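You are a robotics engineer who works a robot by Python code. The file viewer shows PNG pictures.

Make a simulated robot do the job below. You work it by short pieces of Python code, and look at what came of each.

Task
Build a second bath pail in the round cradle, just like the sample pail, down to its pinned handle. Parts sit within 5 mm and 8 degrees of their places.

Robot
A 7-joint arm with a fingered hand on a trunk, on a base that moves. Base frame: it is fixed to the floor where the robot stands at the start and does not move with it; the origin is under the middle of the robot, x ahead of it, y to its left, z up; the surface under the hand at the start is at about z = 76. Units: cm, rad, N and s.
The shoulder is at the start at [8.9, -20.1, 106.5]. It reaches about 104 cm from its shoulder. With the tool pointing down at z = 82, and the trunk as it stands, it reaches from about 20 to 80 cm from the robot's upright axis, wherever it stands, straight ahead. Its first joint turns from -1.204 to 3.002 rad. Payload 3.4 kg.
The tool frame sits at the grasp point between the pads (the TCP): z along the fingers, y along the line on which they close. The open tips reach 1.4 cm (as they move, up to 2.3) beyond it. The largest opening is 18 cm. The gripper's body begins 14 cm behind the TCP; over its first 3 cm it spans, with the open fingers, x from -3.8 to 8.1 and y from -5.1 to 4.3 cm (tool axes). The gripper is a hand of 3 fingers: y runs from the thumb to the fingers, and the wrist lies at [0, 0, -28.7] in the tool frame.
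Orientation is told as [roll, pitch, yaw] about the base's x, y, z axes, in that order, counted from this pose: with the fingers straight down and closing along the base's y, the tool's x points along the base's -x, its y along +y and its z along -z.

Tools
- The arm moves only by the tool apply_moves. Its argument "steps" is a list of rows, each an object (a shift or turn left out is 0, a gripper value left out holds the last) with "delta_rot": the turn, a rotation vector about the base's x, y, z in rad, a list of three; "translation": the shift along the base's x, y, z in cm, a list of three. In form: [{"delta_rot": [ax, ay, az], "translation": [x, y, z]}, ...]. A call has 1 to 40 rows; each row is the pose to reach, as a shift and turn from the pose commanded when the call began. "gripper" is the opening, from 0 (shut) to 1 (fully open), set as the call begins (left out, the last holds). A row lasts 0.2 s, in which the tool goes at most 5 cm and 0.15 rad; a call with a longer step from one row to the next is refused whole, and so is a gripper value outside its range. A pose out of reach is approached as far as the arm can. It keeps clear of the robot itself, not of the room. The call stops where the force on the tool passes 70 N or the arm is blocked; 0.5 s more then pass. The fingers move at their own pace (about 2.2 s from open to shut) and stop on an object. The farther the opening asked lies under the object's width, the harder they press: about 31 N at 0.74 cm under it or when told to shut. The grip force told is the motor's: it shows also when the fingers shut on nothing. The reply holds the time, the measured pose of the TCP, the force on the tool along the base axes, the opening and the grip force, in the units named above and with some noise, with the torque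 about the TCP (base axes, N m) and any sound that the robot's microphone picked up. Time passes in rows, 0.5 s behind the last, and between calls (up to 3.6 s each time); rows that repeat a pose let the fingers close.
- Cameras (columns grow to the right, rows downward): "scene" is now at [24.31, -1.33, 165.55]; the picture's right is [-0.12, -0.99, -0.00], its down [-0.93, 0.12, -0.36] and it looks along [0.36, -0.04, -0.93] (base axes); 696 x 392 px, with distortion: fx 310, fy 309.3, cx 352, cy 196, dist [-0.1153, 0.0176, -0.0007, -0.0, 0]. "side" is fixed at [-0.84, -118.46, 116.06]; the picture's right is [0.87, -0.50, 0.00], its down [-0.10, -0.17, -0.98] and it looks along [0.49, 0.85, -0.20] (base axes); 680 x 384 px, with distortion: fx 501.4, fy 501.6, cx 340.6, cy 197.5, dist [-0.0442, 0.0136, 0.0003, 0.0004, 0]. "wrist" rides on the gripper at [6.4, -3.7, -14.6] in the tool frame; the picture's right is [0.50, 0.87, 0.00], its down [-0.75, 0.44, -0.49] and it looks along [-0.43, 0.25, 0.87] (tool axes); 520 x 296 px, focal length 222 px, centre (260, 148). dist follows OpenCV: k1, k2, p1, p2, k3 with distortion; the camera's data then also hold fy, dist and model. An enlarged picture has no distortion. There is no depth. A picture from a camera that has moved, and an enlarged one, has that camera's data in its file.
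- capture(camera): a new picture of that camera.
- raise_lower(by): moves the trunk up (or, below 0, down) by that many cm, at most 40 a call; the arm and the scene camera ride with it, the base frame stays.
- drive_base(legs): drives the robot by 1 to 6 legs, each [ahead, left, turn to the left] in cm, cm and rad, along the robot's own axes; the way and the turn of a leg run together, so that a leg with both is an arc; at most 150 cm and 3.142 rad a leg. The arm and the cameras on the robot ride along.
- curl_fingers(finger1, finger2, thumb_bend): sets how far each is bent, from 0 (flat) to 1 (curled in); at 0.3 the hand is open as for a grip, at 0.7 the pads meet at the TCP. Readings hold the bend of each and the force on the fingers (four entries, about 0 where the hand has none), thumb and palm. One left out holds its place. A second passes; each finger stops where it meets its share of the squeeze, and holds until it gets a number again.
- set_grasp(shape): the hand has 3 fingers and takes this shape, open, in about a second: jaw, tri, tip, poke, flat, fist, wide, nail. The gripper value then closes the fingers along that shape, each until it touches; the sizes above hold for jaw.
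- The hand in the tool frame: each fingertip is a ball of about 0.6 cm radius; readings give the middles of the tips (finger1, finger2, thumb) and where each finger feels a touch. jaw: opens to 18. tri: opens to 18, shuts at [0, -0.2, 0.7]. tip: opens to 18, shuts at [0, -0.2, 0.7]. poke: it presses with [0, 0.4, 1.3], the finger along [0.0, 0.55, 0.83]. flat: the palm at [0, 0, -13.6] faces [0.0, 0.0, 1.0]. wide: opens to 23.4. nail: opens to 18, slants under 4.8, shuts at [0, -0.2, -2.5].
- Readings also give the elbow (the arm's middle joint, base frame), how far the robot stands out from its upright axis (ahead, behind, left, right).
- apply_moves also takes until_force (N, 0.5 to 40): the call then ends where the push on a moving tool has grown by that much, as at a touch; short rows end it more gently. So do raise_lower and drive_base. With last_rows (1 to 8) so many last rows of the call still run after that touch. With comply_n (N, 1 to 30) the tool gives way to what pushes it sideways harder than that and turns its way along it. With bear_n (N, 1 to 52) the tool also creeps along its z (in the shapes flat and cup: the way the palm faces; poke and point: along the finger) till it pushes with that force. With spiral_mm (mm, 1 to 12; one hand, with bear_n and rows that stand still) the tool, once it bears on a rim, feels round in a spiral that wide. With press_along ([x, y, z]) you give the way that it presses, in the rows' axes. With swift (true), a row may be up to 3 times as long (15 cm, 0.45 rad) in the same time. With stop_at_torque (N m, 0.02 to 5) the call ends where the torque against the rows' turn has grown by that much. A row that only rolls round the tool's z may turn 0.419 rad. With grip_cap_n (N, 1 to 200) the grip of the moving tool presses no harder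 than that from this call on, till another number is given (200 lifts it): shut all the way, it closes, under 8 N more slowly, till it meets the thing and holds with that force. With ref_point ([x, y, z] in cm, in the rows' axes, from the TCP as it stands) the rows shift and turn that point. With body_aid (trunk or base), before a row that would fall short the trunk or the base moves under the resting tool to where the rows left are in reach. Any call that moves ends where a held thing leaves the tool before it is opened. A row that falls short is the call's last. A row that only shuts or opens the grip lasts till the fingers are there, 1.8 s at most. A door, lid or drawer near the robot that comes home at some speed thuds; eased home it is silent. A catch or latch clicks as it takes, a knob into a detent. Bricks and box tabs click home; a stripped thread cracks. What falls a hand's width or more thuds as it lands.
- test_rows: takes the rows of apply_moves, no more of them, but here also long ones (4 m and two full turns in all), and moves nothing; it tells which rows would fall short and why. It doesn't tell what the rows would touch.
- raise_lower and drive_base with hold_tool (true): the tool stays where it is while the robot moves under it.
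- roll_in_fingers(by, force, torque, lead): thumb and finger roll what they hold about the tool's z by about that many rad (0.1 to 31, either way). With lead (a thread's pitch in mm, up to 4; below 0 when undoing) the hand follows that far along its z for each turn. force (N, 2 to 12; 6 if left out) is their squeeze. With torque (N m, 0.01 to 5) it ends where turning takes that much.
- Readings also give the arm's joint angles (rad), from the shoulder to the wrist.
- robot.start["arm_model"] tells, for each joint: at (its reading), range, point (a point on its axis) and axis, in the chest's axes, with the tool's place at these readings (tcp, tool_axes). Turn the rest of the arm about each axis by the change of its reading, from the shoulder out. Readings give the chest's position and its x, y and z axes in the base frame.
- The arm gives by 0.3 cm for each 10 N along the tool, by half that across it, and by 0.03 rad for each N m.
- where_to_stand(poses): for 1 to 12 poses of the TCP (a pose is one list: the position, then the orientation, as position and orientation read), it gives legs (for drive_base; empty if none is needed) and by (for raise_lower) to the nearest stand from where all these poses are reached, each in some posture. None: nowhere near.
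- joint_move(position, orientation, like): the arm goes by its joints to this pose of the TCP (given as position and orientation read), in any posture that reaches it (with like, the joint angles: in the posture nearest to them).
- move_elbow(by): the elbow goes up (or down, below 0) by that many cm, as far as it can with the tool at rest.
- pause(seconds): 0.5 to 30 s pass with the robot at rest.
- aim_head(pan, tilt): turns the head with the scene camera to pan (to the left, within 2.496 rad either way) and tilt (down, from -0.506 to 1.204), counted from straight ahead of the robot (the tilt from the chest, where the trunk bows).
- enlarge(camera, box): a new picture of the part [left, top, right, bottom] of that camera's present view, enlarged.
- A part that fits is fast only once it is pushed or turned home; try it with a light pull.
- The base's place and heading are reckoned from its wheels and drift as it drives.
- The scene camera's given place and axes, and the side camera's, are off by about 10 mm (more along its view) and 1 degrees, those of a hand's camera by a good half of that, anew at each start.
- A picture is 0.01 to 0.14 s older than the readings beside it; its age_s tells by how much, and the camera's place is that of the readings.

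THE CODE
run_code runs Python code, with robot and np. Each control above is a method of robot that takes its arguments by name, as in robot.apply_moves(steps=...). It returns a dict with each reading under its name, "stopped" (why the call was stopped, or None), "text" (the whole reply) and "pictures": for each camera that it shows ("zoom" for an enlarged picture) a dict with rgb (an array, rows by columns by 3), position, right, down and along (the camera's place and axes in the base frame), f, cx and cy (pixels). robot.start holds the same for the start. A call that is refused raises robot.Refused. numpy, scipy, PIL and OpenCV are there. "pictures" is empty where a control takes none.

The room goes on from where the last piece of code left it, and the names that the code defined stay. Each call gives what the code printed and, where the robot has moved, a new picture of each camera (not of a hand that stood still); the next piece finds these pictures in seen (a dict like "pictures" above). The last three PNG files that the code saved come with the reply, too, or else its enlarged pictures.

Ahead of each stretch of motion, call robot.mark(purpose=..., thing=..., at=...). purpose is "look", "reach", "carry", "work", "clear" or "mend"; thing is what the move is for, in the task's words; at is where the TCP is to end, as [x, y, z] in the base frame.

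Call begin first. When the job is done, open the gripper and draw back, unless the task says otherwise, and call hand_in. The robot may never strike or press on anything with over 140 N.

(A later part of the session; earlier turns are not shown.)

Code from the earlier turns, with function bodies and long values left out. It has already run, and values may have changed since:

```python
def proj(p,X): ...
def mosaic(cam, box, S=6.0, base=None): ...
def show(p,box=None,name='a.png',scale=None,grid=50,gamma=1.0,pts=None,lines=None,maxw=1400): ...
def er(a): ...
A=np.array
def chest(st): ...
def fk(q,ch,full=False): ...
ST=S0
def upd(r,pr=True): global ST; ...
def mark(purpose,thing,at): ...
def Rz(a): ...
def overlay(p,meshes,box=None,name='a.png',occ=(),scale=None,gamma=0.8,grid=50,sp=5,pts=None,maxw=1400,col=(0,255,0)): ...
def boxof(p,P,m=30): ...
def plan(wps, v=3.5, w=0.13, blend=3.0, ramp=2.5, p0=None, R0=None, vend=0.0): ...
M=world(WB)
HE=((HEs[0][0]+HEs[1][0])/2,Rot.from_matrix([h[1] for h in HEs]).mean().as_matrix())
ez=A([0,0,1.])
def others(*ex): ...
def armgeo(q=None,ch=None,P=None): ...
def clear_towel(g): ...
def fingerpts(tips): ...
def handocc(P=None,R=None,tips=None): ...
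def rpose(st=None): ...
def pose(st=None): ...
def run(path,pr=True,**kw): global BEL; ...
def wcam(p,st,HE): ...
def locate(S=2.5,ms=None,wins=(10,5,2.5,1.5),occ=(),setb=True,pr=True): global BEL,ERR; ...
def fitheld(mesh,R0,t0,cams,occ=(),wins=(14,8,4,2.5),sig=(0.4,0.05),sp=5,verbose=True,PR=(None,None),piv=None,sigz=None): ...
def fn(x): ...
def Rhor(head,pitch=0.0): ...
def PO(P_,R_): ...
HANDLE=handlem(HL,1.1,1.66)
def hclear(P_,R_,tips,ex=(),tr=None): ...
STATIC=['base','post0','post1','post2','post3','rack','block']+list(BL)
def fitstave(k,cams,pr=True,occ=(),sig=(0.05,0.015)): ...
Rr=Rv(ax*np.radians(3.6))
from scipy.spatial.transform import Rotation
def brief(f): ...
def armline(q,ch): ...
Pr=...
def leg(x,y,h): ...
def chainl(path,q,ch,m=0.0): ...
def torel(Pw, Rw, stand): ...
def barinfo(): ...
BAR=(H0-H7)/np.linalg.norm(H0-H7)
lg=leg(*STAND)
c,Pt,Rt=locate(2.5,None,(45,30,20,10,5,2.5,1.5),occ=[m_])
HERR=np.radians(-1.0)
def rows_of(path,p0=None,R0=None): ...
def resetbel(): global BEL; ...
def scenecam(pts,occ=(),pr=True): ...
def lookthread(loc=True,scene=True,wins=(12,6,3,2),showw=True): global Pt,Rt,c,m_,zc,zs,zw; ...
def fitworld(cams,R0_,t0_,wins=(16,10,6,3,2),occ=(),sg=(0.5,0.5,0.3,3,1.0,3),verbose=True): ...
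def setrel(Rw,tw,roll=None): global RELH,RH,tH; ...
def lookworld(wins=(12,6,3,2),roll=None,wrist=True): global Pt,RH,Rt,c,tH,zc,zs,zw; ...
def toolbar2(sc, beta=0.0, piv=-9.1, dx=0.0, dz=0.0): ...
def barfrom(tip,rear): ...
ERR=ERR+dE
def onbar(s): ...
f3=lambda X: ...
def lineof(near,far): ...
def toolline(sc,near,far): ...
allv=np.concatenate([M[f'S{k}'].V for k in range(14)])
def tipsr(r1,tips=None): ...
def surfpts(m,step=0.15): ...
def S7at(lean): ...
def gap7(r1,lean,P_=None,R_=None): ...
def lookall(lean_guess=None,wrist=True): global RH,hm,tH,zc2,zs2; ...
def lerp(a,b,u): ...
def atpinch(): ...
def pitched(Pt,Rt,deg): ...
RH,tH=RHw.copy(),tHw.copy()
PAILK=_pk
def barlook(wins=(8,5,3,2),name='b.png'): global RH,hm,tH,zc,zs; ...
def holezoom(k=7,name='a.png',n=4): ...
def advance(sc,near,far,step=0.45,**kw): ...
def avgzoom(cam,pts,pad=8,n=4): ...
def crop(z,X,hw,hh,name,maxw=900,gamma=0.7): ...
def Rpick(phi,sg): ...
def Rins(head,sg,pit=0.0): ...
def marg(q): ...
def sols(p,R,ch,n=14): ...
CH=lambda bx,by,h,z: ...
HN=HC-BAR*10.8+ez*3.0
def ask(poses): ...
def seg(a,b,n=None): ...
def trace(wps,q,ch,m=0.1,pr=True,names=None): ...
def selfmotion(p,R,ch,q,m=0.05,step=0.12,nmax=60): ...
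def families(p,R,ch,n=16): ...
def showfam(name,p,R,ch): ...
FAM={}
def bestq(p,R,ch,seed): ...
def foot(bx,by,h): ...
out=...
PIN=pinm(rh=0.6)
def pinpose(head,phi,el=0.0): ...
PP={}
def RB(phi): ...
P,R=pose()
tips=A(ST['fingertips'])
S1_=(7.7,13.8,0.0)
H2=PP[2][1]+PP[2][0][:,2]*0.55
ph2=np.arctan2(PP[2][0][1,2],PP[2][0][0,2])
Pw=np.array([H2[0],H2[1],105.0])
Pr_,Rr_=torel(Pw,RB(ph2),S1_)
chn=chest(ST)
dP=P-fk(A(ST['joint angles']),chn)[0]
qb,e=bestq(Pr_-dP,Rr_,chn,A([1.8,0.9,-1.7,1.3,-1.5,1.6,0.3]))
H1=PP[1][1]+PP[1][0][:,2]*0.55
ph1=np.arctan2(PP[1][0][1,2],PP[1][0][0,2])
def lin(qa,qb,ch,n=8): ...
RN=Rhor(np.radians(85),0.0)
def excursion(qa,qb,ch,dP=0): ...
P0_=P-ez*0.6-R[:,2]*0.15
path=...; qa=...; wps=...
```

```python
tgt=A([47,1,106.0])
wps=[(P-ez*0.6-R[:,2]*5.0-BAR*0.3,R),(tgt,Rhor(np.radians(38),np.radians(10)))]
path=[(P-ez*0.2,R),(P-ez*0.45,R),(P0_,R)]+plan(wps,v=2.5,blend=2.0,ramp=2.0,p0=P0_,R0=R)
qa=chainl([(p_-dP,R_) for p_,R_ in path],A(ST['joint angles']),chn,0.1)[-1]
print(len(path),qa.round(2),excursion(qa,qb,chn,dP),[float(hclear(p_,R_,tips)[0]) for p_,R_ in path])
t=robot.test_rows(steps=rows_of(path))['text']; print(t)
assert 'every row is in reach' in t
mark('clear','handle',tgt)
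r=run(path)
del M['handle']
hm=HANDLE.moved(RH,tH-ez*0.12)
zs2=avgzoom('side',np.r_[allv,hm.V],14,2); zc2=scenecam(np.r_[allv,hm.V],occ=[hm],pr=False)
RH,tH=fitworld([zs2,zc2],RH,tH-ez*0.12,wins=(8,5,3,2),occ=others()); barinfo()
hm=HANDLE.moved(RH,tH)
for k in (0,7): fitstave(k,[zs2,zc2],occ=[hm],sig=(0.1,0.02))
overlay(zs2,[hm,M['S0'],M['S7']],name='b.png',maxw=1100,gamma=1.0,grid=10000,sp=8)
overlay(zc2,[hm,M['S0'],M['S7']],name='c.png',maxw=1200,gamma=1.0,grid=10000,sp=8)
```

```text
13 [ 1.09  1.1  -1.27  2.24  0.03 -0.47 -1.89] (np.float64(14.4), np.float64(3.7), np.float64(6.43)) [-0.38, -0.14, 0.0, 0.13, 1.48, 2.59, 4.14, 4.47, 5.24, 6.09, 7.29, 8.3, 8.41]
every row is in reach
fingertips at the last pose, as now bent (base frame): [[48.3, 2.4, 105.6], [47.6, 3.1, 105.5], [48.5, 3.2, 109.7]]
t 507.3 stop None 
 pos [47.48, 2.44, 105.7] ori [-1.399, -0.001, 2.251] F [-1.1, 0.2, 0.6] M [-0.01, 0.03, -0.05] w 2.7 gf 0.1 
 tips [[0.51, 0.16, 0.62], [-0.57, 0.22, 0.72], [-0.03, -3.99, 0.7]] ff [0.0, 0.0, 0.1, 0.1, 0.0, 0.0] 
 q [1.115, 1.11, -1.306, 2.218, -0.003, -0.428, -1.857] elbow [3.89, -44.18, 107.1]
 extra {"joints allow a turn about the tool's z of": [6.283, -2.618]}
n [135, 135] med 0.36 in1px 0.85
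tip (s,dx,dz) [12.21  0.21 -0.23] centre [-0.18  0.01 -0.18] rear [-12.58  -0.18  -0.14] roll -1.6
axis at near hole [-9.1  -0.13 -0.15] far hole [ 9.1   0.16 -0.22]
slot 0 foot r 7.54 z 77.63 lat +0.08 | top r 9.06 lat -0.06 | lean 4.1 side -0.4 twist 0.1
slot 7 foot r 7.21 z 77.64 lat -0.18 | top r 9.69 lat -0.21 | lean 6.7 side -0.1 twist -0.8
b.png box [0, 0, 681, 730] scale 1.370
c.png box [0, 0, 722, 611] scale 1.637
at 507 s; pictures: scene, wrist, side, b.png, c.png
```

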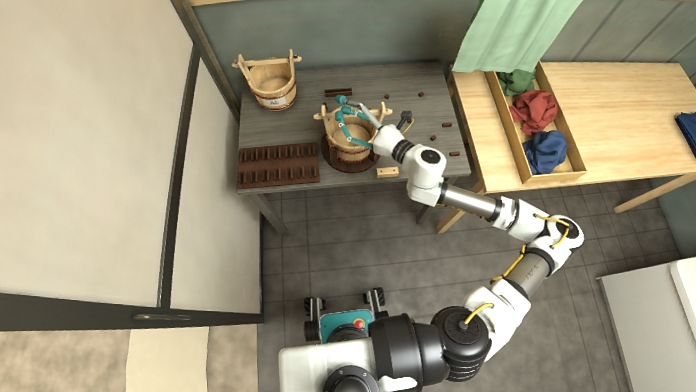

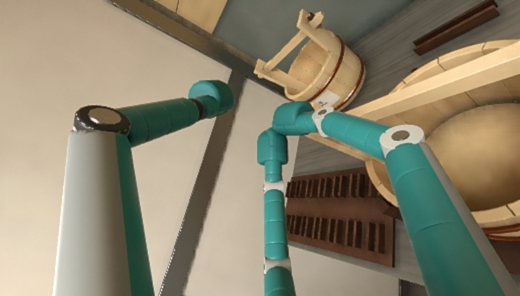

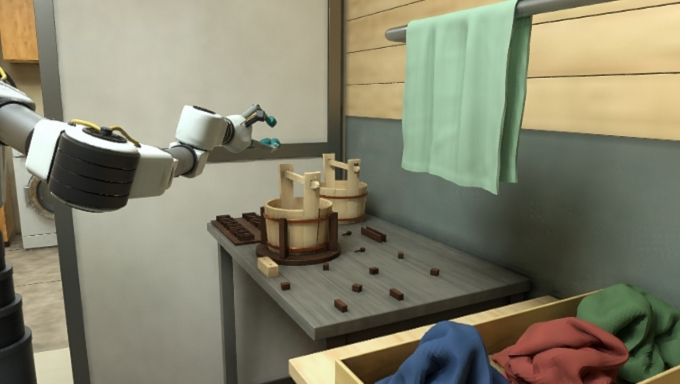

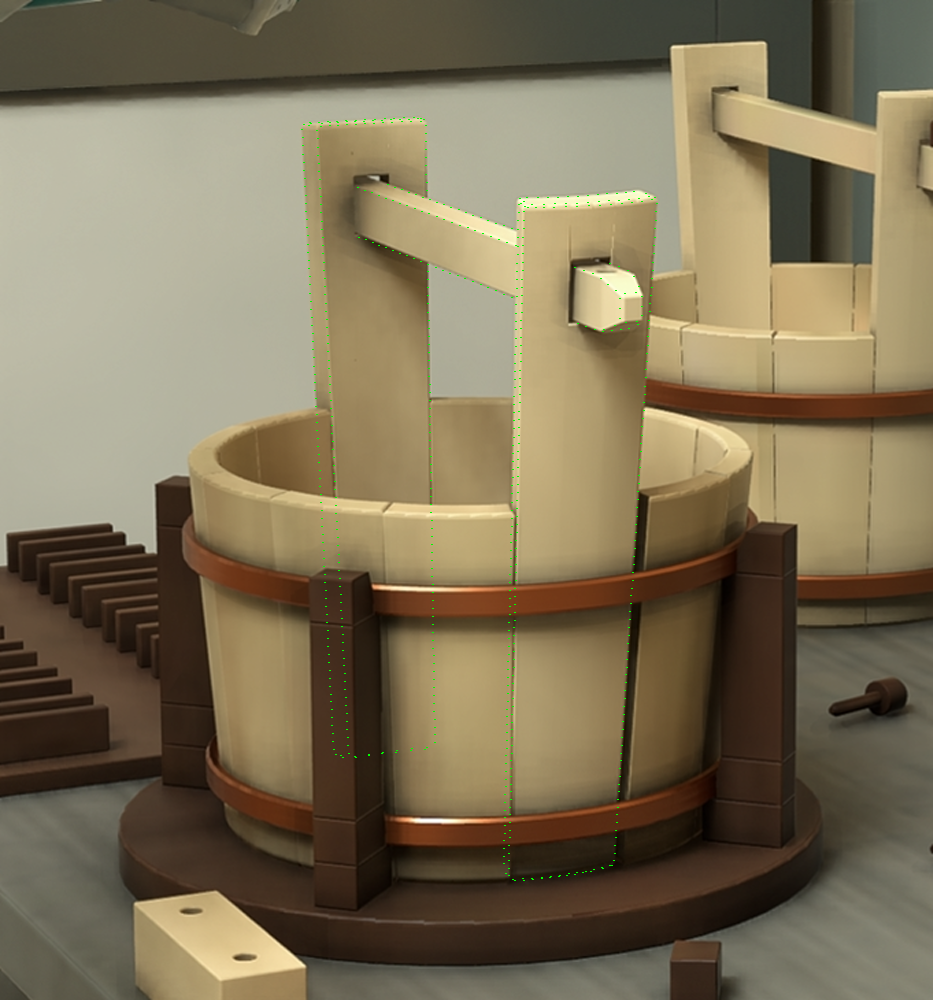

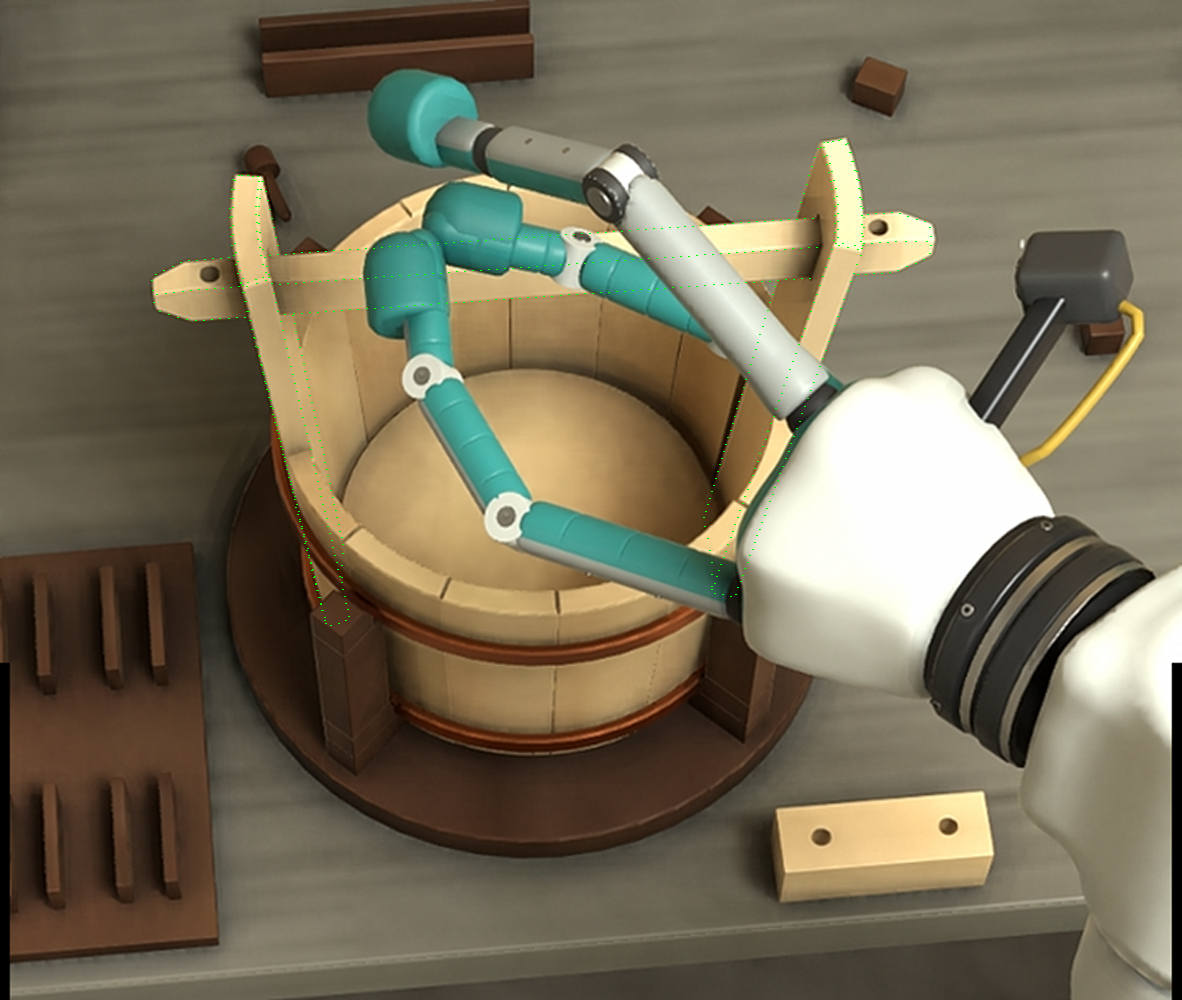

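```python
M['handle']=hm; RH0,tH0=RH.copy(),tH.copy()
P,R=pose(); chn=chest(ST); qa=A(ST['joint angles']); dP=P-fk(qa,chn)[0]
Pw=np.array([H2[0],H2[1],105.0]); Pr_,Rr_=torel(Pw,RB(ph2),S1_)
qb,e=bestq(Pr_-dP,Rr_,chn,A([2.0,0.9,-1.8,1.3,-1.3,1.6,0.3])); print(qb.round(2),e,excursion(qa,qb,chn,dP))
po=PO(Pr_-ERR,Rz(-HERR)@Rr_); print(po)
mark('reach','pin',Pr_)
r=upd(robot.joint_move(position=po[:3],orientation=po[3:],like=[float(v) for v in qb]))
resetbel(); print(pose()[0], ST['stands out'], ST['chest position'])
```

```text
[ 2.24  0.71 -2.09  1.33 -1.13  1.57  0.32] 0.00019019114966915363 (np.float64(13.7), np.float64(3.8), np.float64(6.3))
[43.043223896991215, -13.96327961873616, 104.87871934721488, 0.0, 0.0, 1.7865767021146577]
t 510.7 stop None 
 pos [43.07, -14.07, 104.92] ori [0.004, -0.004, 1.788] F [0.0, -1.1, 0.6] M [0.02, 0.0, 0.03] w 2.7 gf 0.1 
 tips [[0.51, 0.16, 0.62], [-0.57, 0.22, 0.72], [-0.03, -3.99, 0.7]] ff [0.0, 0.0, 0.0, 0.0, 0.0, 0.0] 
 q [2.213, 0.716, -2.037, 1.316, -1.161, 1.595, 0.298] elbow [13.42, -34.06, 131.91]
[ 42.24 -15.21 105.04] [69.8, 28.2, 25.9, 52.0] [-15.33, 8.3, 117.14]
at 511 s; pictures: scene, wrist, side
```

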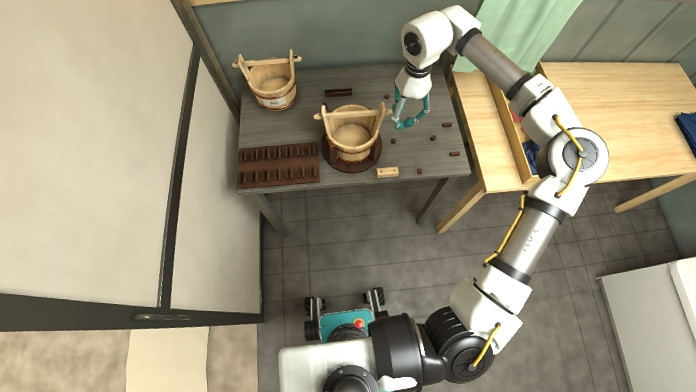

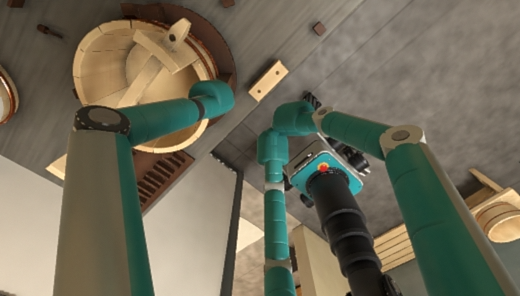

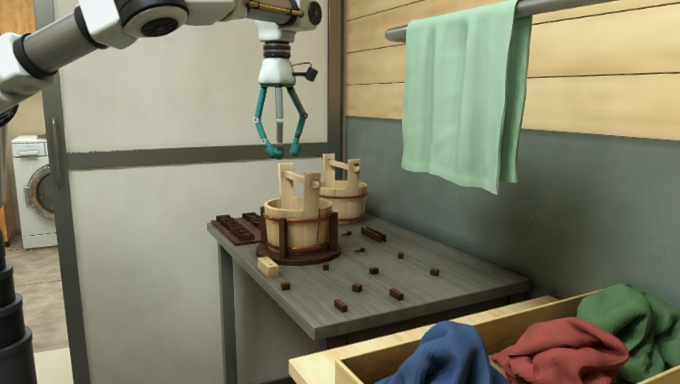

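```python
q=A(ST['joint angles']); ch1=CH(*S1_,117.1)
g=armgeo(q,ch1,fk(q,ch1)[0]); print(clear_towel(g),fk(q,ch1)[0])
assert clear_towel(g).min()>3
lg=leg(*S1_); print(lg)
mark('reach','pin',Pw)
r=upd(robot.drive_base(legs=[lg]))
print(ST['robot x, y, heading'],ST['chest position'])
resetbel()
out=locate(S=2.5)
Pt,Rt=pose(); Pr,Rr=rpose(); print(Pt-Pr,np.degrees(Rotation.from_matrix(Rt@Rr.T).as_rotvec()))
cW=out[0]
overlay(cW,[M[k] for k in STATIC+PAILK+['handle']]+[PIN.moved(*PP[k]) for k in (1,2)],name='a.png',maxw=1300,gamma=0.9,grid=10000,sp=7)
```

```text
[7.42 2.37] [ 68.77  -9.06 105.27]
Traceback (most recent call last):
  File "code307", line 3, in <module>
    assert clear_towel(g).min()>3
           ^^^^^^^^^^^^^^^^^^^^^^
AssertionError
at 511 s; pictures: none, as the robot has not moved
```

```python
def armcheck(path,q,ch,dP=0,pr=True):
    Q_=chainl([(p_-dP,R_) for p_,R_ in path],q,ch,0.1)
    cl=A([clear_towel(armgeo(qq,ch,p_)) for qq,(p_,R_) in zip(Q_,path)])
    if pr: print('towel/rail min',cl.min(0).round(1),'at',cl.argmin(0),'end q',Q_[-1].round(2),'margin',min(marg(qq).min() for qq in Q_).round(2))
    return Q_
for st_ in [(7.7,13.8,0),(7,17,0),(6,19,0),(5,17,0)]:
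    ch1=CH(*st_,117.1); p0,R0=fk(q,ch1)
    print(st_,p0.round(1),clear_towel(armgeo(q,ch1,p0)).round(1))
    pth=seg((p0,R0),(np.r_[H2[:2],90],RB(ph2)))+seg((np.r_[H2[:2],90],RB(ph2)),(np.r_[H2[:2],74.5],RB(ph2)))
    armcheck(pth,q,ch1)
```

```text
(7.7, 13.8, 0) [ 68.8  -9.1 105.3] [7.4 2.4]
towel/rail min [5.5 1. ] at [5 0] end q [ 1.78  0.72 -2.16  1.35 -1.35  1.09  0.35] margin 0.41
(7, 17, 0) [ 68.1  -5.9 105.3] [10.6  4.5]
towel/rail min [7.  2.9] at [5 1] end q [ 1.78  0.76 -2.16  1.31 -1.34  1.1   0.27] margin 0.41
(6, 19, 0) [ 67.1  -3.9 105.3] [12.8  6.4]
towel/rail min [8.1 4.2] at [6 2] end q [ 1.77  0.77 -2.15  1.25 -1.32  1.11  0.21] margin 0.41
(5, 17, 0) [ 66.1  -5.9 105.3] [11.5  6.1]
towel/rail min [7.8 3.7] at [6 2] end q [ 1.75  0.72 -2.15  1.22 -1.31  1.12  0.22] margin 0.42
at 511 s; pictures: none, as the robot has not moved
```

```python
S1_=(5.5,18.0,0.0)
lg=leg(*S1_); print(lg)
mark('reach','pin',[66.6,-4.9,105.0])
r=upd(robot.drive_base(legs=[lg]))
print(ST['robot x, y, heading'],ST['chest position'])
resetbel()
out=locate(S=2.5,wins=(22,12,6,3,1.5))
Pt,Rt=pose(); Pr,Rr=rpose(); print(Pt-Pr,np.degrees(Rotation.from_matrix(Rt@Rr.T).as_rotvec()))
cW=out[0]
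overlay(cW,[M[k] for k in STATIC+PAILK+['handle']]+[PIN.moved(*PP[k]) for k in (1,2)],name='a.png',maxw=1300,gamma=0.9,grid=10000,sp=7)
```

```text
[24.32, 9.38, -0.008]
t 513.0 stop None 
 pos [66.37, -5.18, 104.95] ori [0.003, -0.001, 1.782] F [-0.6, -1.1, 0.1] M [0.02, -0.02, -0.03] w 2.7 gf 0.1 
 tips [[0.51, 0.16, 0.62], [-0.57, 0.22, 0.72], [-0.03, -3.99, 0.7]] ff [0.0, 0.0, 0.1, 0.0, 0.0, 0.0] 
 q [2.213, 0.716, -2.039, 1.318, -1.162, 1.597, 0.298] elbow [36.79, -25.1, 131.85]
[4.91, 18.19, 0.001] [8.21, 17.57, 117.06]
n [1342] med 0.45 in1px 0.81
true-believed [ 0.75 -0.22 -0.36] [-0.03  0.1  -0.1 ] true-reported [-0.08 -1.36 -0.24] [-0.03  0.1  -1.1 ]
[-0.08 -1.36 -0.24] [-0.03  0.1  -1.1 ]
a.png box [0, 0, 1300, 740] scale 1.000
at 513 s; pictures: scene, wrist, side, a.png
```

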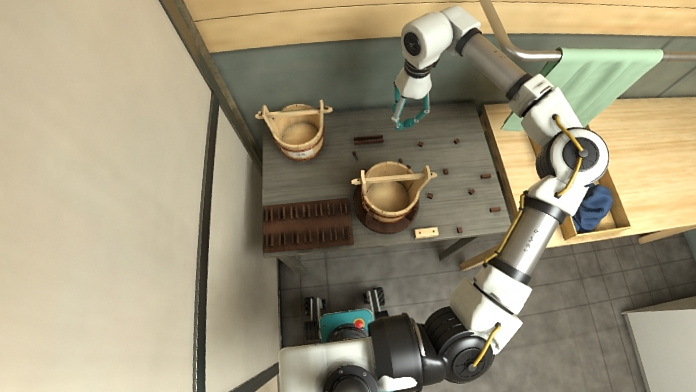

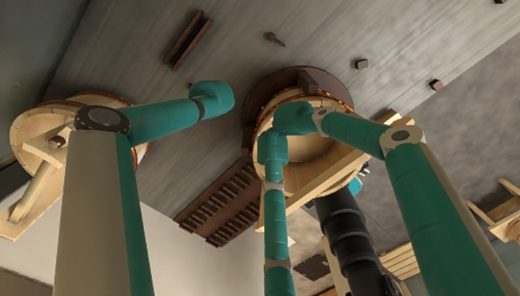

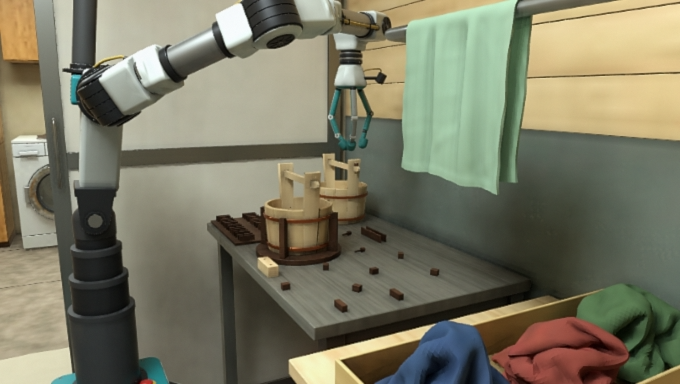

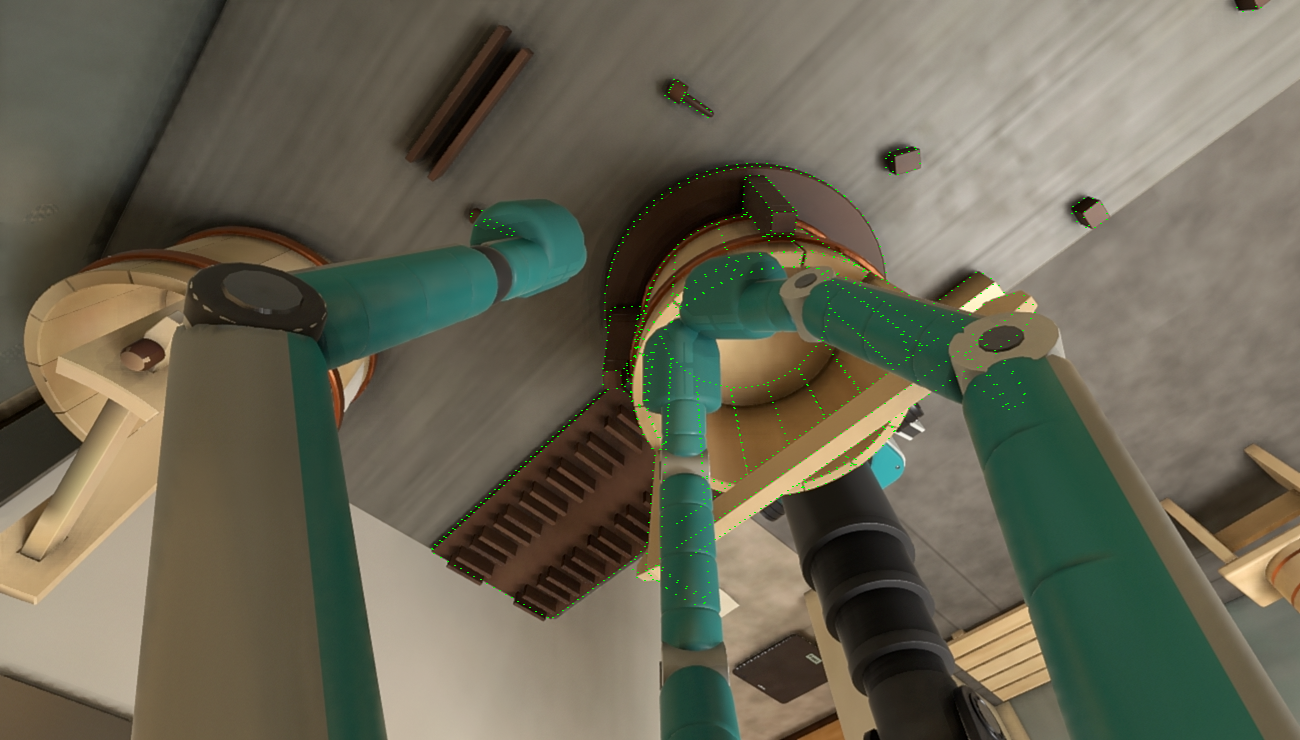

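```python
ERR=Pt-Pr; HERR=np.radians(-1.1)
P,R=pose()
Pg=np.r_[H2[:2],80.5]; Rg=RB(ph2)
path=plan([(np.r_[P[0]+1.5,P[1]-1.0,100.0],R),(np.r_[H2[:2],92.0],Rg),(Pg,Rg)],v=2.3,blend=4,ramp=4)
print(len(path)); dP=P-fk(A(ST['joint angles']),chest(ST))[0]
armcheck(path,A(ST['joint angles']),chest(ST),dP)
def tipsat(r_,z_=0.7): return A([[r_*0.866,r_*0.5,z_],[-r_*0.866,r_*0.5,z_],[0,-r_,z_]])
print([ (round(p_[2]),float(hclear(p_,R_,tipsat(max(1.9,9.6-i*0.2*3.6)))[0])) for i,(p_,R_) in enumerate(path)])
t=robot.test_rows(steps=rows_of(path))['text']; print(t)
```

```text
15
towel/rail min [7.7 3.3] at [11  4] end q [ 1.87  0.75 -2.13  1.29 -1.3   1.21  0.26] margin 0.41
[(104, 7.8), (104, 8.25), (102, 8.42), (100, 8.59), (98, 7.59), (96, 5.74), (94, 4.31), (92, 3.65), (90, 3.17), (87, 2.64), (85, 2.29), (83, 1.69), (82, 1.56), (81, 1.51), (80, 1.41)]
every row is in reach
fingertips at the last pose, as now bent (base frame): [[68.5, -9.4, 80.0], [68.3, -8.4, 80.0], [72.5, -8.0, 80.0]]
at 513 s; pictures: scene, wrist, side
```

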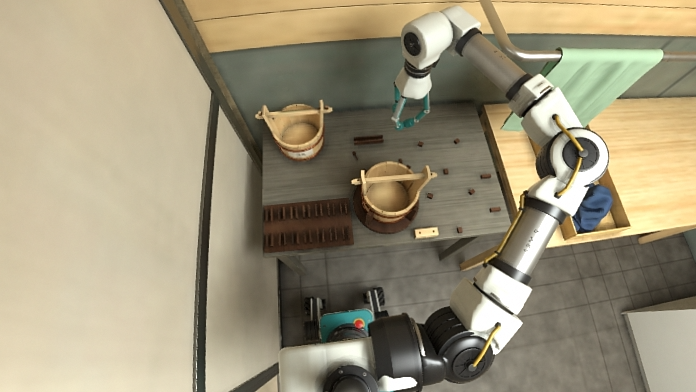

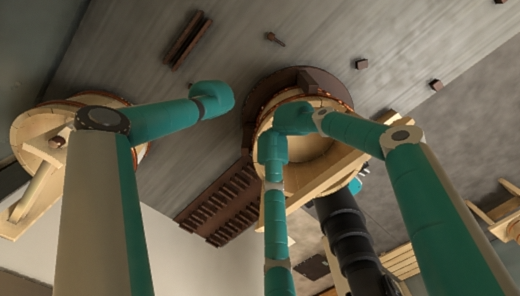

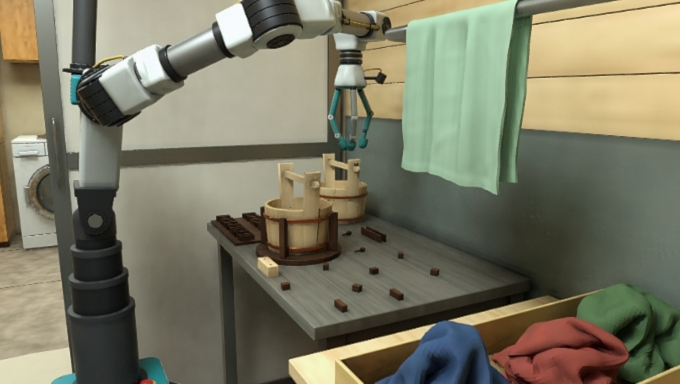

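```python
Pg=np.r_[H1[:2],80.5]; Rg=RB(ph1)
path=plan([(np.r_[H1[0]-1.0,H1[1]-3.0,98.0],Rg),(np.r_[H1[:2],90.0],Rg),(Pg,Rg)],v=2.6,blend=5,ramp=4)
print(len(path)); armcheck(path,A(ST['joint angles']),chest(ST),dP)
print([ (round(p_[2]),float(hclear(p_,R_,tipsat(max(5.5,9.6-i*0.2*3.6)))[0])) for i,(p_,R_) in enumerate(path)])
t=robot.test_rows(steps=rows_of(path))['text']; assert 'every row is in reach' in t, t
mark('reach','pin',Pg)
r=upd(robot.set_grasp(shape='nail'))
r=run(path,gripper=2.6/18,grip_cap_n=12)
print(ST['bend'],ST['shape'])
```

```text
16
towel/rail min [11.1  5.1] at [0 2] end q [ 1.79  0.37 -2.08  1.02 -1.21  1.25  0.28] margin 0.41
[(105, 7.7), (104, 7.87), (103, 8.03), (102, 8.47), (101, 9.37), (99, 10.06), (98, 8.28), (96, 6.5), (93, 4.98), (91, 4.13), (88, 3.61), (86, 3.67), (84, 4.25), (82, 2.97), (81, 2.24), (81, 2.01)]
t 513.9 stop None 
 pos [66.38, -5.16, 104.95] ori [0.003, 0.001, 1.782] F [-0.1, 0.3, 0.3] M [0.0, 0.01, -0.02] w 17.98 gf 0.0 
 tips [[8.18, 4.64, 0.85], [-8.23, 4.71, 0.78], [0.03, -9.51, 0.78]] ff [0.0, 0.0, 0.0, 0.0, 0.1, 0.1] 
 q [2.213, 0.716, -2.037, 1.318, -1.162, 1.595, 0.3] elbow [36.79, -25.1, 131.85]
t 517.7 stop None 
 pos [73.65, 7.33, 80.68] ori [-0.003, 0.004, 1.862] F [0.4, 0.7, -0.8] M [-0.03, 0.01, -0.03] w 2.56 gf 0.1 
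 tips [[1.66, 0.82, -2.51], [-1.69, 1.03, -2.5], [0.02, -1.89, -2.57]] ff [0.0, 0.0, 0.1, 0.0, 0.1, 0.0] 
 q [1.765, 0.377, -2.049, 1.021, -1.255, 1.251, 0.279] elbow [45.99, -13.72, 119.98]
 extra {"joints allow a turn about the tool's z of": [2.793, -3.142]}
[0.7, 0.7, 0.48] nail
at 518 s; pictures: scene, wrist, side
```

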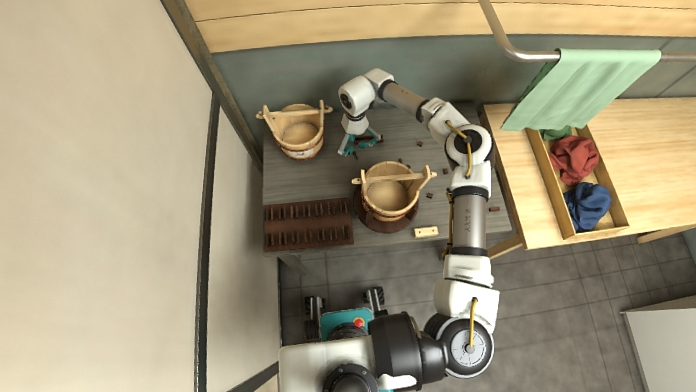

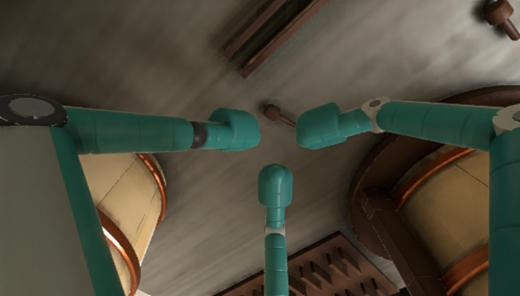

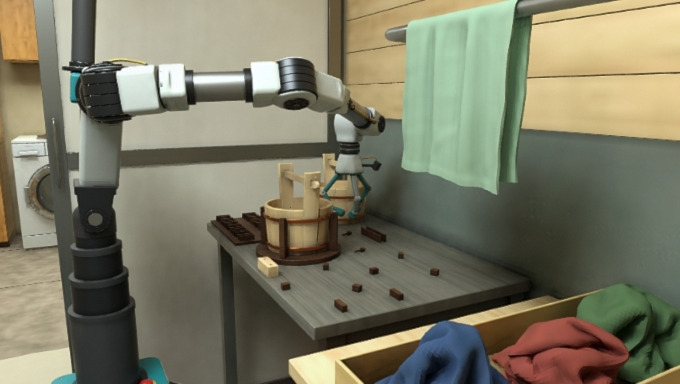

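```python
brief(fingerpts)
P,R=pose(); tips=A(ST['fingertips']); T=tips@R.T+P
zs3=avgzoom('side',np.r_[T,[P+ez*15],[np.r_[H1]]],10,2)
FP=[np.asarray(f) for f in fingerpts(tips)]
for f in FP: print(f.round(2).tolist())
X=np.concatenate(FP)@R.T+P
show(zs3,box=boxof(zs3,np.r_[X,[H1]],30),name='b.png',maxw=1100,grid=10000,gamma=0.8,pts=X)
c=wcam(mosaic('wrist',(170,60,400,260),S=5),ST,HE)
overlay(c,[PIN.moved(*PP[1])],name='a.png',maxw=1200,gamma=0.7,grid=10000,sp=5,pts=X)
```

```text
fingerpts (tips) =>out; enumerate zip tips np .radians (30, 150, 270) () () () =>k; =>('t', 'a'); np .array t float () =>t; er a () =>('d', 't'); d @ =>r; np .interp r (0, 3.1, 6, 9.6, 12.5) (5.9, 6.7, 7.2, 7.6, 8.8) () =>k1; np .interp r (0, 3.1, 6, 9.6, 12.5) (3.0, 5.1, 7.2, 9.3, 11.3) () =>k2; np .interp r (0, 9.6, 12.5) (-7.0, -7.6, -8.6) () =>z1; np .interp r (0, 3.1, 9.6, 12.5) (-1.9, -2.2, -2.8, -4.2) () =>z2; out .append np .array 3.0 d * (0, 0, -13.6) + ('k1', 'd') * 0 0 z1 + ('k2', 'd') * 0 0 z2 + t () () out RET;

[[2.6, 1.5, -13.6], [5.52, 3.19, -7.12], [3.68, 2.13, -2.08], [1.66, 0.82, -2.51]]
[[-2.6, 1.5, -13.6], [-5.55, 3.21, -7.12], [-3.76, 2.17, -2.09], [-1.69, 1.03, -2.5]]
[[-0.0, -3.0, -13.6], [-0.0, -6.39, -7.12], [-0.0, -4.28, -2.08], [0.02, -1.89, -2.57]]
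b.png box [192, 52, 464, 461] scale 2.445
a.png box [0, 0, 1150, 1000] scale 1.000
at 518 s; pictures: b.png, a.png
```

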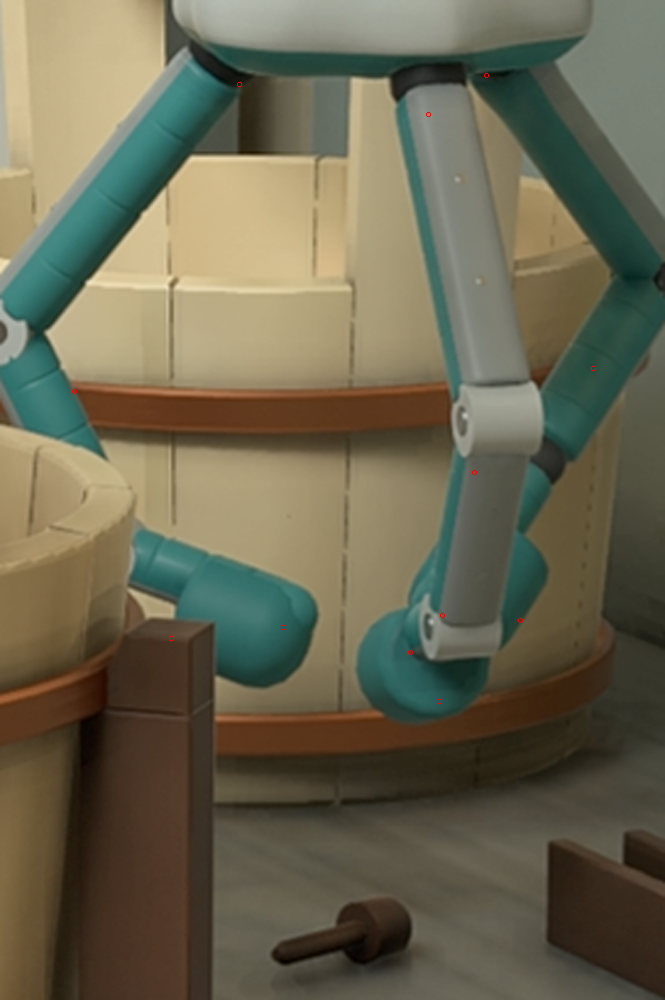

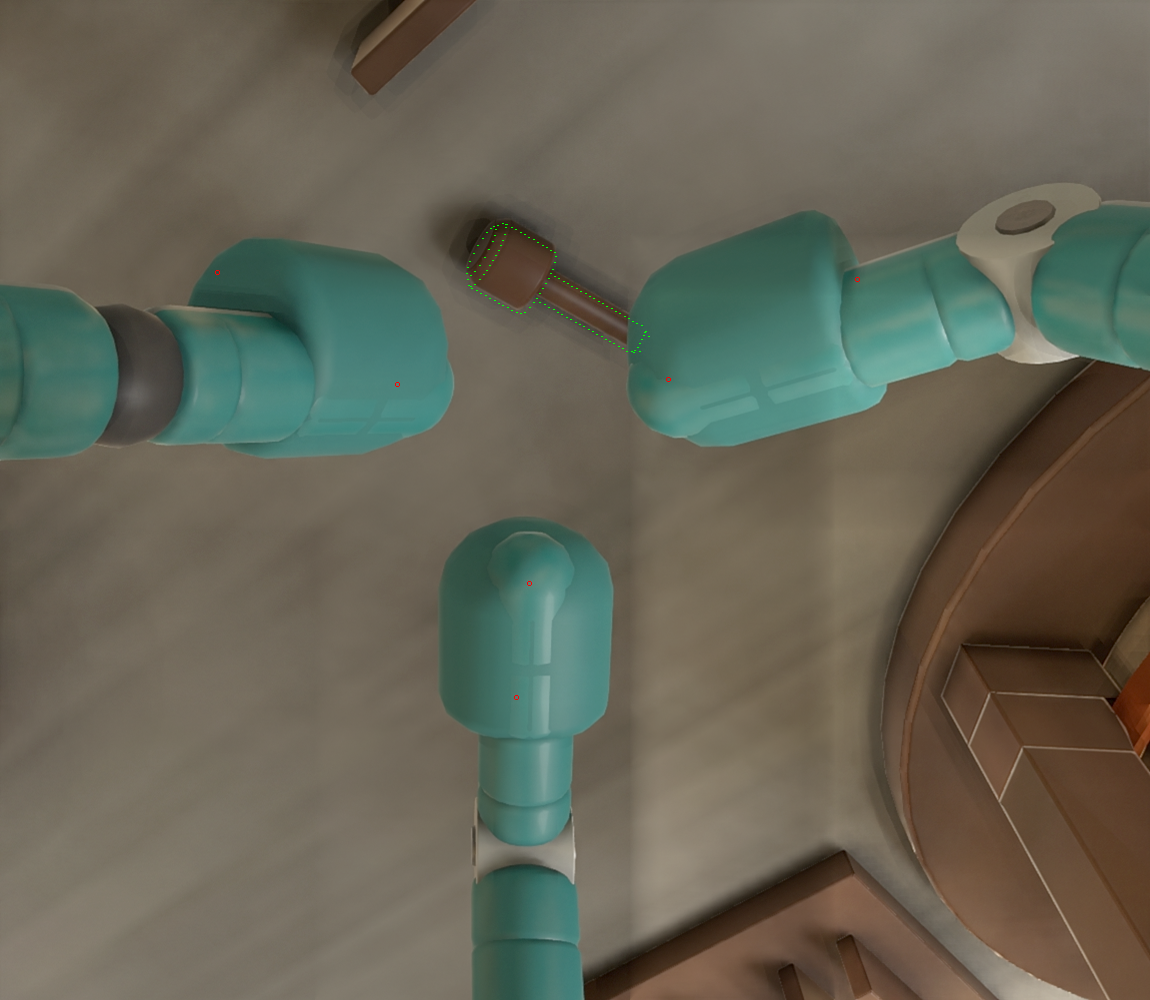

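```python
def nailpts(tips):
    out=[]
    for t,a in zip(tips,np.radians((30,150,270))):
        d=er(a); r_=t@d
        out.append(A([3.0*d+[0,0,-13.6],(r_*0.45+7.3)*d+[0,0,-8.8],(r_+3.5)*d+[0,0,-4.0],t]))
    return out
_fp=fingerpts
def fingerpts(tips):
    tips=np.asarray(tips,float)
    return nailpts(tips) if tips[:,2].mean()<-1.2 else _fp(tips)
X=np.concatenate(fingerpts(tips))@R.T+P
show(zs3,box=boxof(zs3,np.r_[X,[H1]],30),name='b.png',maxw=700,grid=10000,gamma=0.8,pts=X)
R_,t_=fitheld(PIN,*PP[1],[c],occ=handocc()[:-1],wins=(10,6,3),sig=(0.3,0.05),sigz=0.02,verbose=True)
Hn=t_+R_[:,2]*0.55; print(Hn,H1,np.degrees(np.arctan2(R_[1,2],R_[0,2])),np.degrees(ph1))
Rg=RB(ph1)
Pg=np.r_[Hn[:2],76.2]-Rg@np.array([0,-0.15,-2.52]); print(Pg, hclear(Pg+ez*0.6,Rg,tips))
```

```text
b.png box [158, 52, 488, 461] scale 2.121
n [92] med 0.48 in1px 0.63
[73.92  5.7  76.82] [73.82  5.77 76.82] 15.947442151325163 15.662507918091775
[73.78  5.66 73.68] (np.float64(0.93), 'hold0', np.float64(0.0))
at 518 s; pictures: b.png
```

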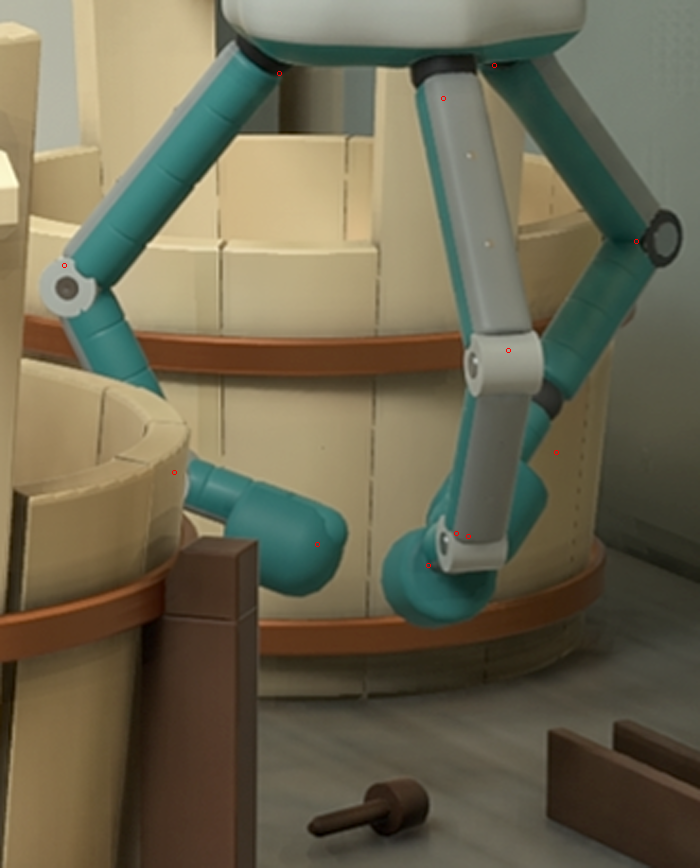

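```python
Pg=np.r_[(Hn[:2]*0.7+H1[:2]*0.3),76.2]-Rg@np.array([0,-0.15,-2.52])
P,R=pose()
hs=[6.2,5.3,4.4,3.6,3.0,2.5,2.1,1.8,1.6,1.45,1.3,1.18,1.06,0.94,0.82,0.7,0.6,0.5,0.4,0.3,0.2]
path=[(Pg+ez*h_,Rg) for h_ in hs]
mark('reach','pin',Pg+ez*0.6)
r=run(path,until_force=2.5)
P,R=pose(); tips=A(ST['fingertips']); print(P,rpose()[0]+ERR,(tips@R.T+P).round(2))
def pinlook(k,P0=None):
    global zs3,c
    P,R=pose(); tips=A(ST['fingertips']); T=tips@R.T+P
    zs3=avgzoom('side',T,10,3)
    h=proj(zs3,T.mean(0)[None])[0]
    overlay(zs3,[PIN.moved(*PP[k])],box=(int(h[0]-120),int(h[1]-70),int(h[0]+120),int(h[1]+60)),name='b.png',maxw=1100,grid=10000,gamma=0.7,pts=T,sp=5)
    c=wcam(mosaic('wrist',(215,95,345,205),S=6),ST,HE)
    overlay(c,[PIN.moved(*PP[k])],name='a.png',maxw=1100,gamma=0.6,grid=10000,sp=7,pts=T)
pinlook(1)
```

```text
t 523.2 stop stopped in row 21: the force on the tool changed by as much as was asked; the commanded pose now lies on the row's line, as far along as the tool got 
 pos [73.44, 7.3, 74.17] ori [-0.002, 0.002, 1.862] F [-0.3, -1.4, 1.5] M [-0.01, -0.08, -0.02] w 2.61 gf 0.0 
 tips [[1.66, 0.82, -2.51], [-1.69, 1.03, -2.5], [0.02, -1.89, -2.57]] ff [0.1, 0.1, 0.0, 0.0, 1.7, 0.0] 
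 q [1.662, 0.354, -2.058, 0.963, -1.283, 1.176, 0.26] elbow [46.6, -12.85, 115.92]
 extra {'touch': [None, None, [0.04, -1.84, -1.81]], "joints allow a turn about the tool's z of": [2.793, -3.142], 'stopped in row 21': "the force on the tool changed by as much as was asked; the commanded pose now lies on the row's line, as far along as the tool got"}
belief reset from the readings
[73.36  5.94 73.93] [73.36  5.94 73.93] [[73.04  4.12 76.45]
 [71.88  7.27 76.43]
 [75.17  6.47 76.51]]
b.png box [227, 121, 467, 251] scale 4.583
a.png box [0, 0, 780, 660] scale 1.410
at 523 s; pictures: scene, wrist, side, b.png, a.png
```

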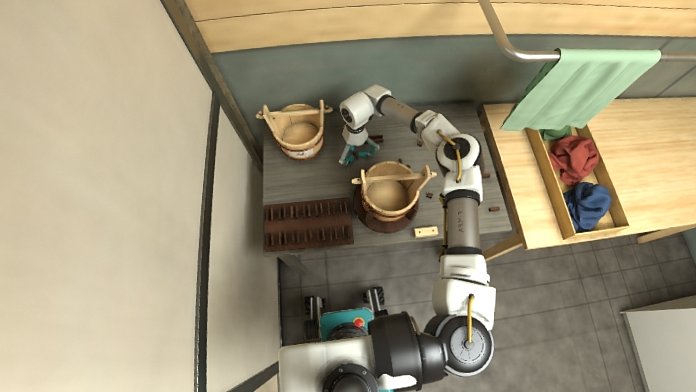

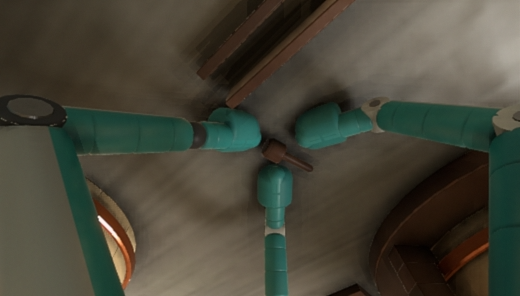

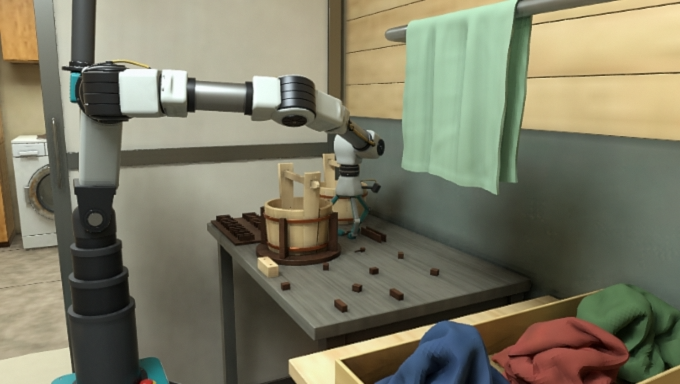

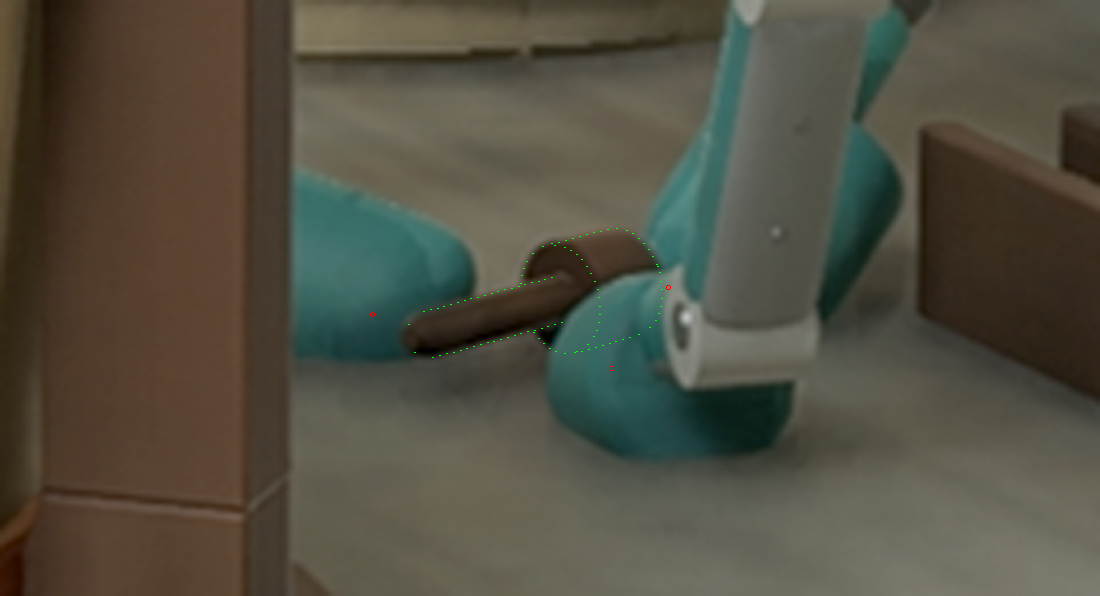

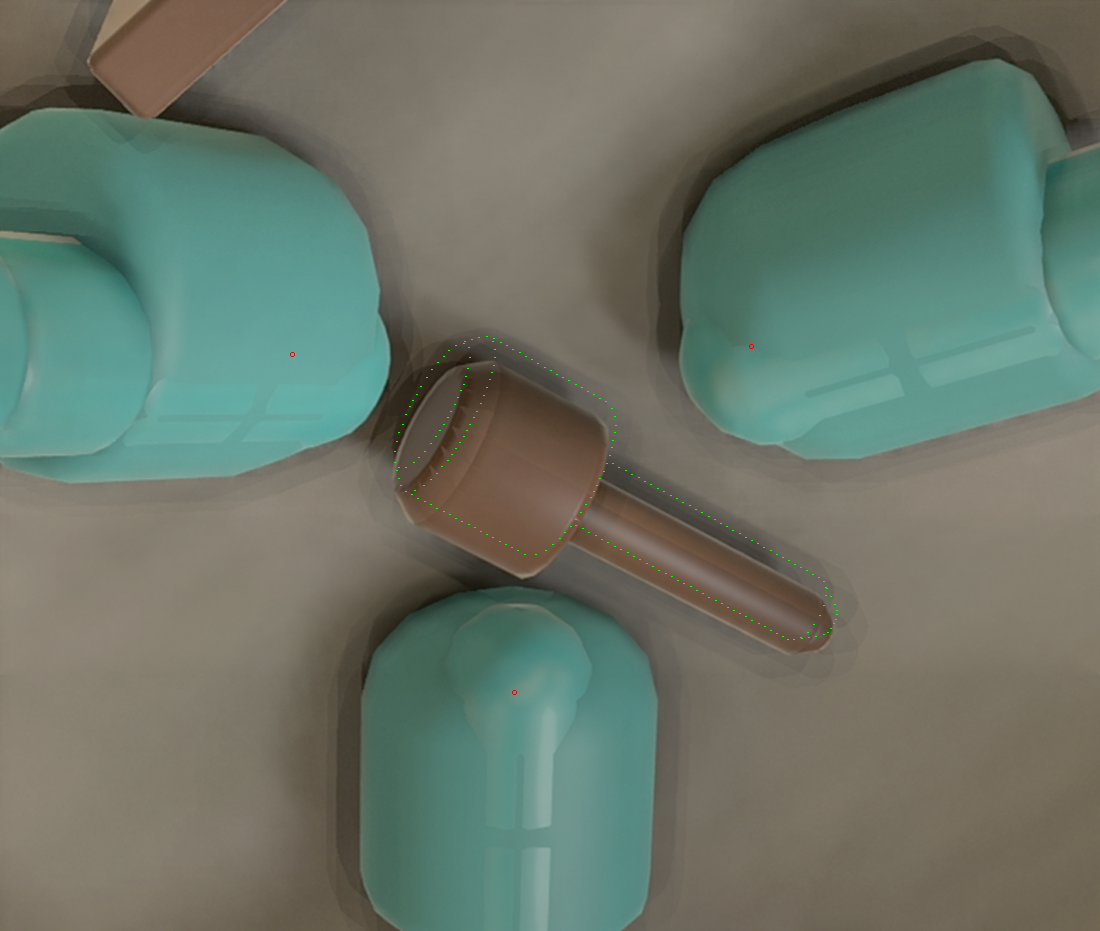

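```python
Pr,Rr=rpose()
ERR=A([0.34,-1.61,76.2-1.81-Pr[2]]); resetbel(); P,R=pose(); print(P,ERR)
c=wcam(mosaic('wrist',(215,95,345,205),S=6),ST,HE)
def pinfit(R0_,t0_,cams,sig=(0.2,0.06),sigz=None,wins=(16,10,6,3),occ=None):
    R_,t_=fitheld(PIN,R0_,t0_,cams,occ=() if occ is None else occ,wins=wins,sig=sig,sigz=sigz,verbose=True)
    P,R=pose(); h=R.T@(t_+R_[:,2]*0.55-P); a=R.T@R_[:,2]
    print('head in tool',h.round(2),'axis',a.round(3),'tip in tool',(h-a*2.85).round(2),'| world head',(t_+R_[:,2]*0.55).round(2))
    return R_,t_
R_,t_=pinfit(*PP[1],[c],sigz=0.02)
R2_,t2_=pinfit(R_,t_,[c])
overlay(c,[PIN.moved(R_,t_)],name='a.png',maxw=1100,gamma=0.6,grid=10000,sp=7,pts=A(ST['fingertips'])@R.T+P)
```

```text
[73.78  5.69 74.39] [ 0.34 -1.61  0.22]
n [193] med 0.49 in1px 0.69
head in tool [-0.05 -0.18 -2.45] axis [-0.02 -1.    0.05] tip in tool [ 0.01  2.67 -2.58] | world head [73.93  5.79 76.84]
n [201] med 0.29 in1px 0.82
head in tool [ 0.1  -0.31 -2.79] axis [-0.01 -1.    0.01] tip in tool [ 0.12  2.54 -2.8 ] | world head [74.09  5.68 77.18]
a.png box [0, 0, 780, 660] scale 1.410
at 523 s; pictures: a.png
```

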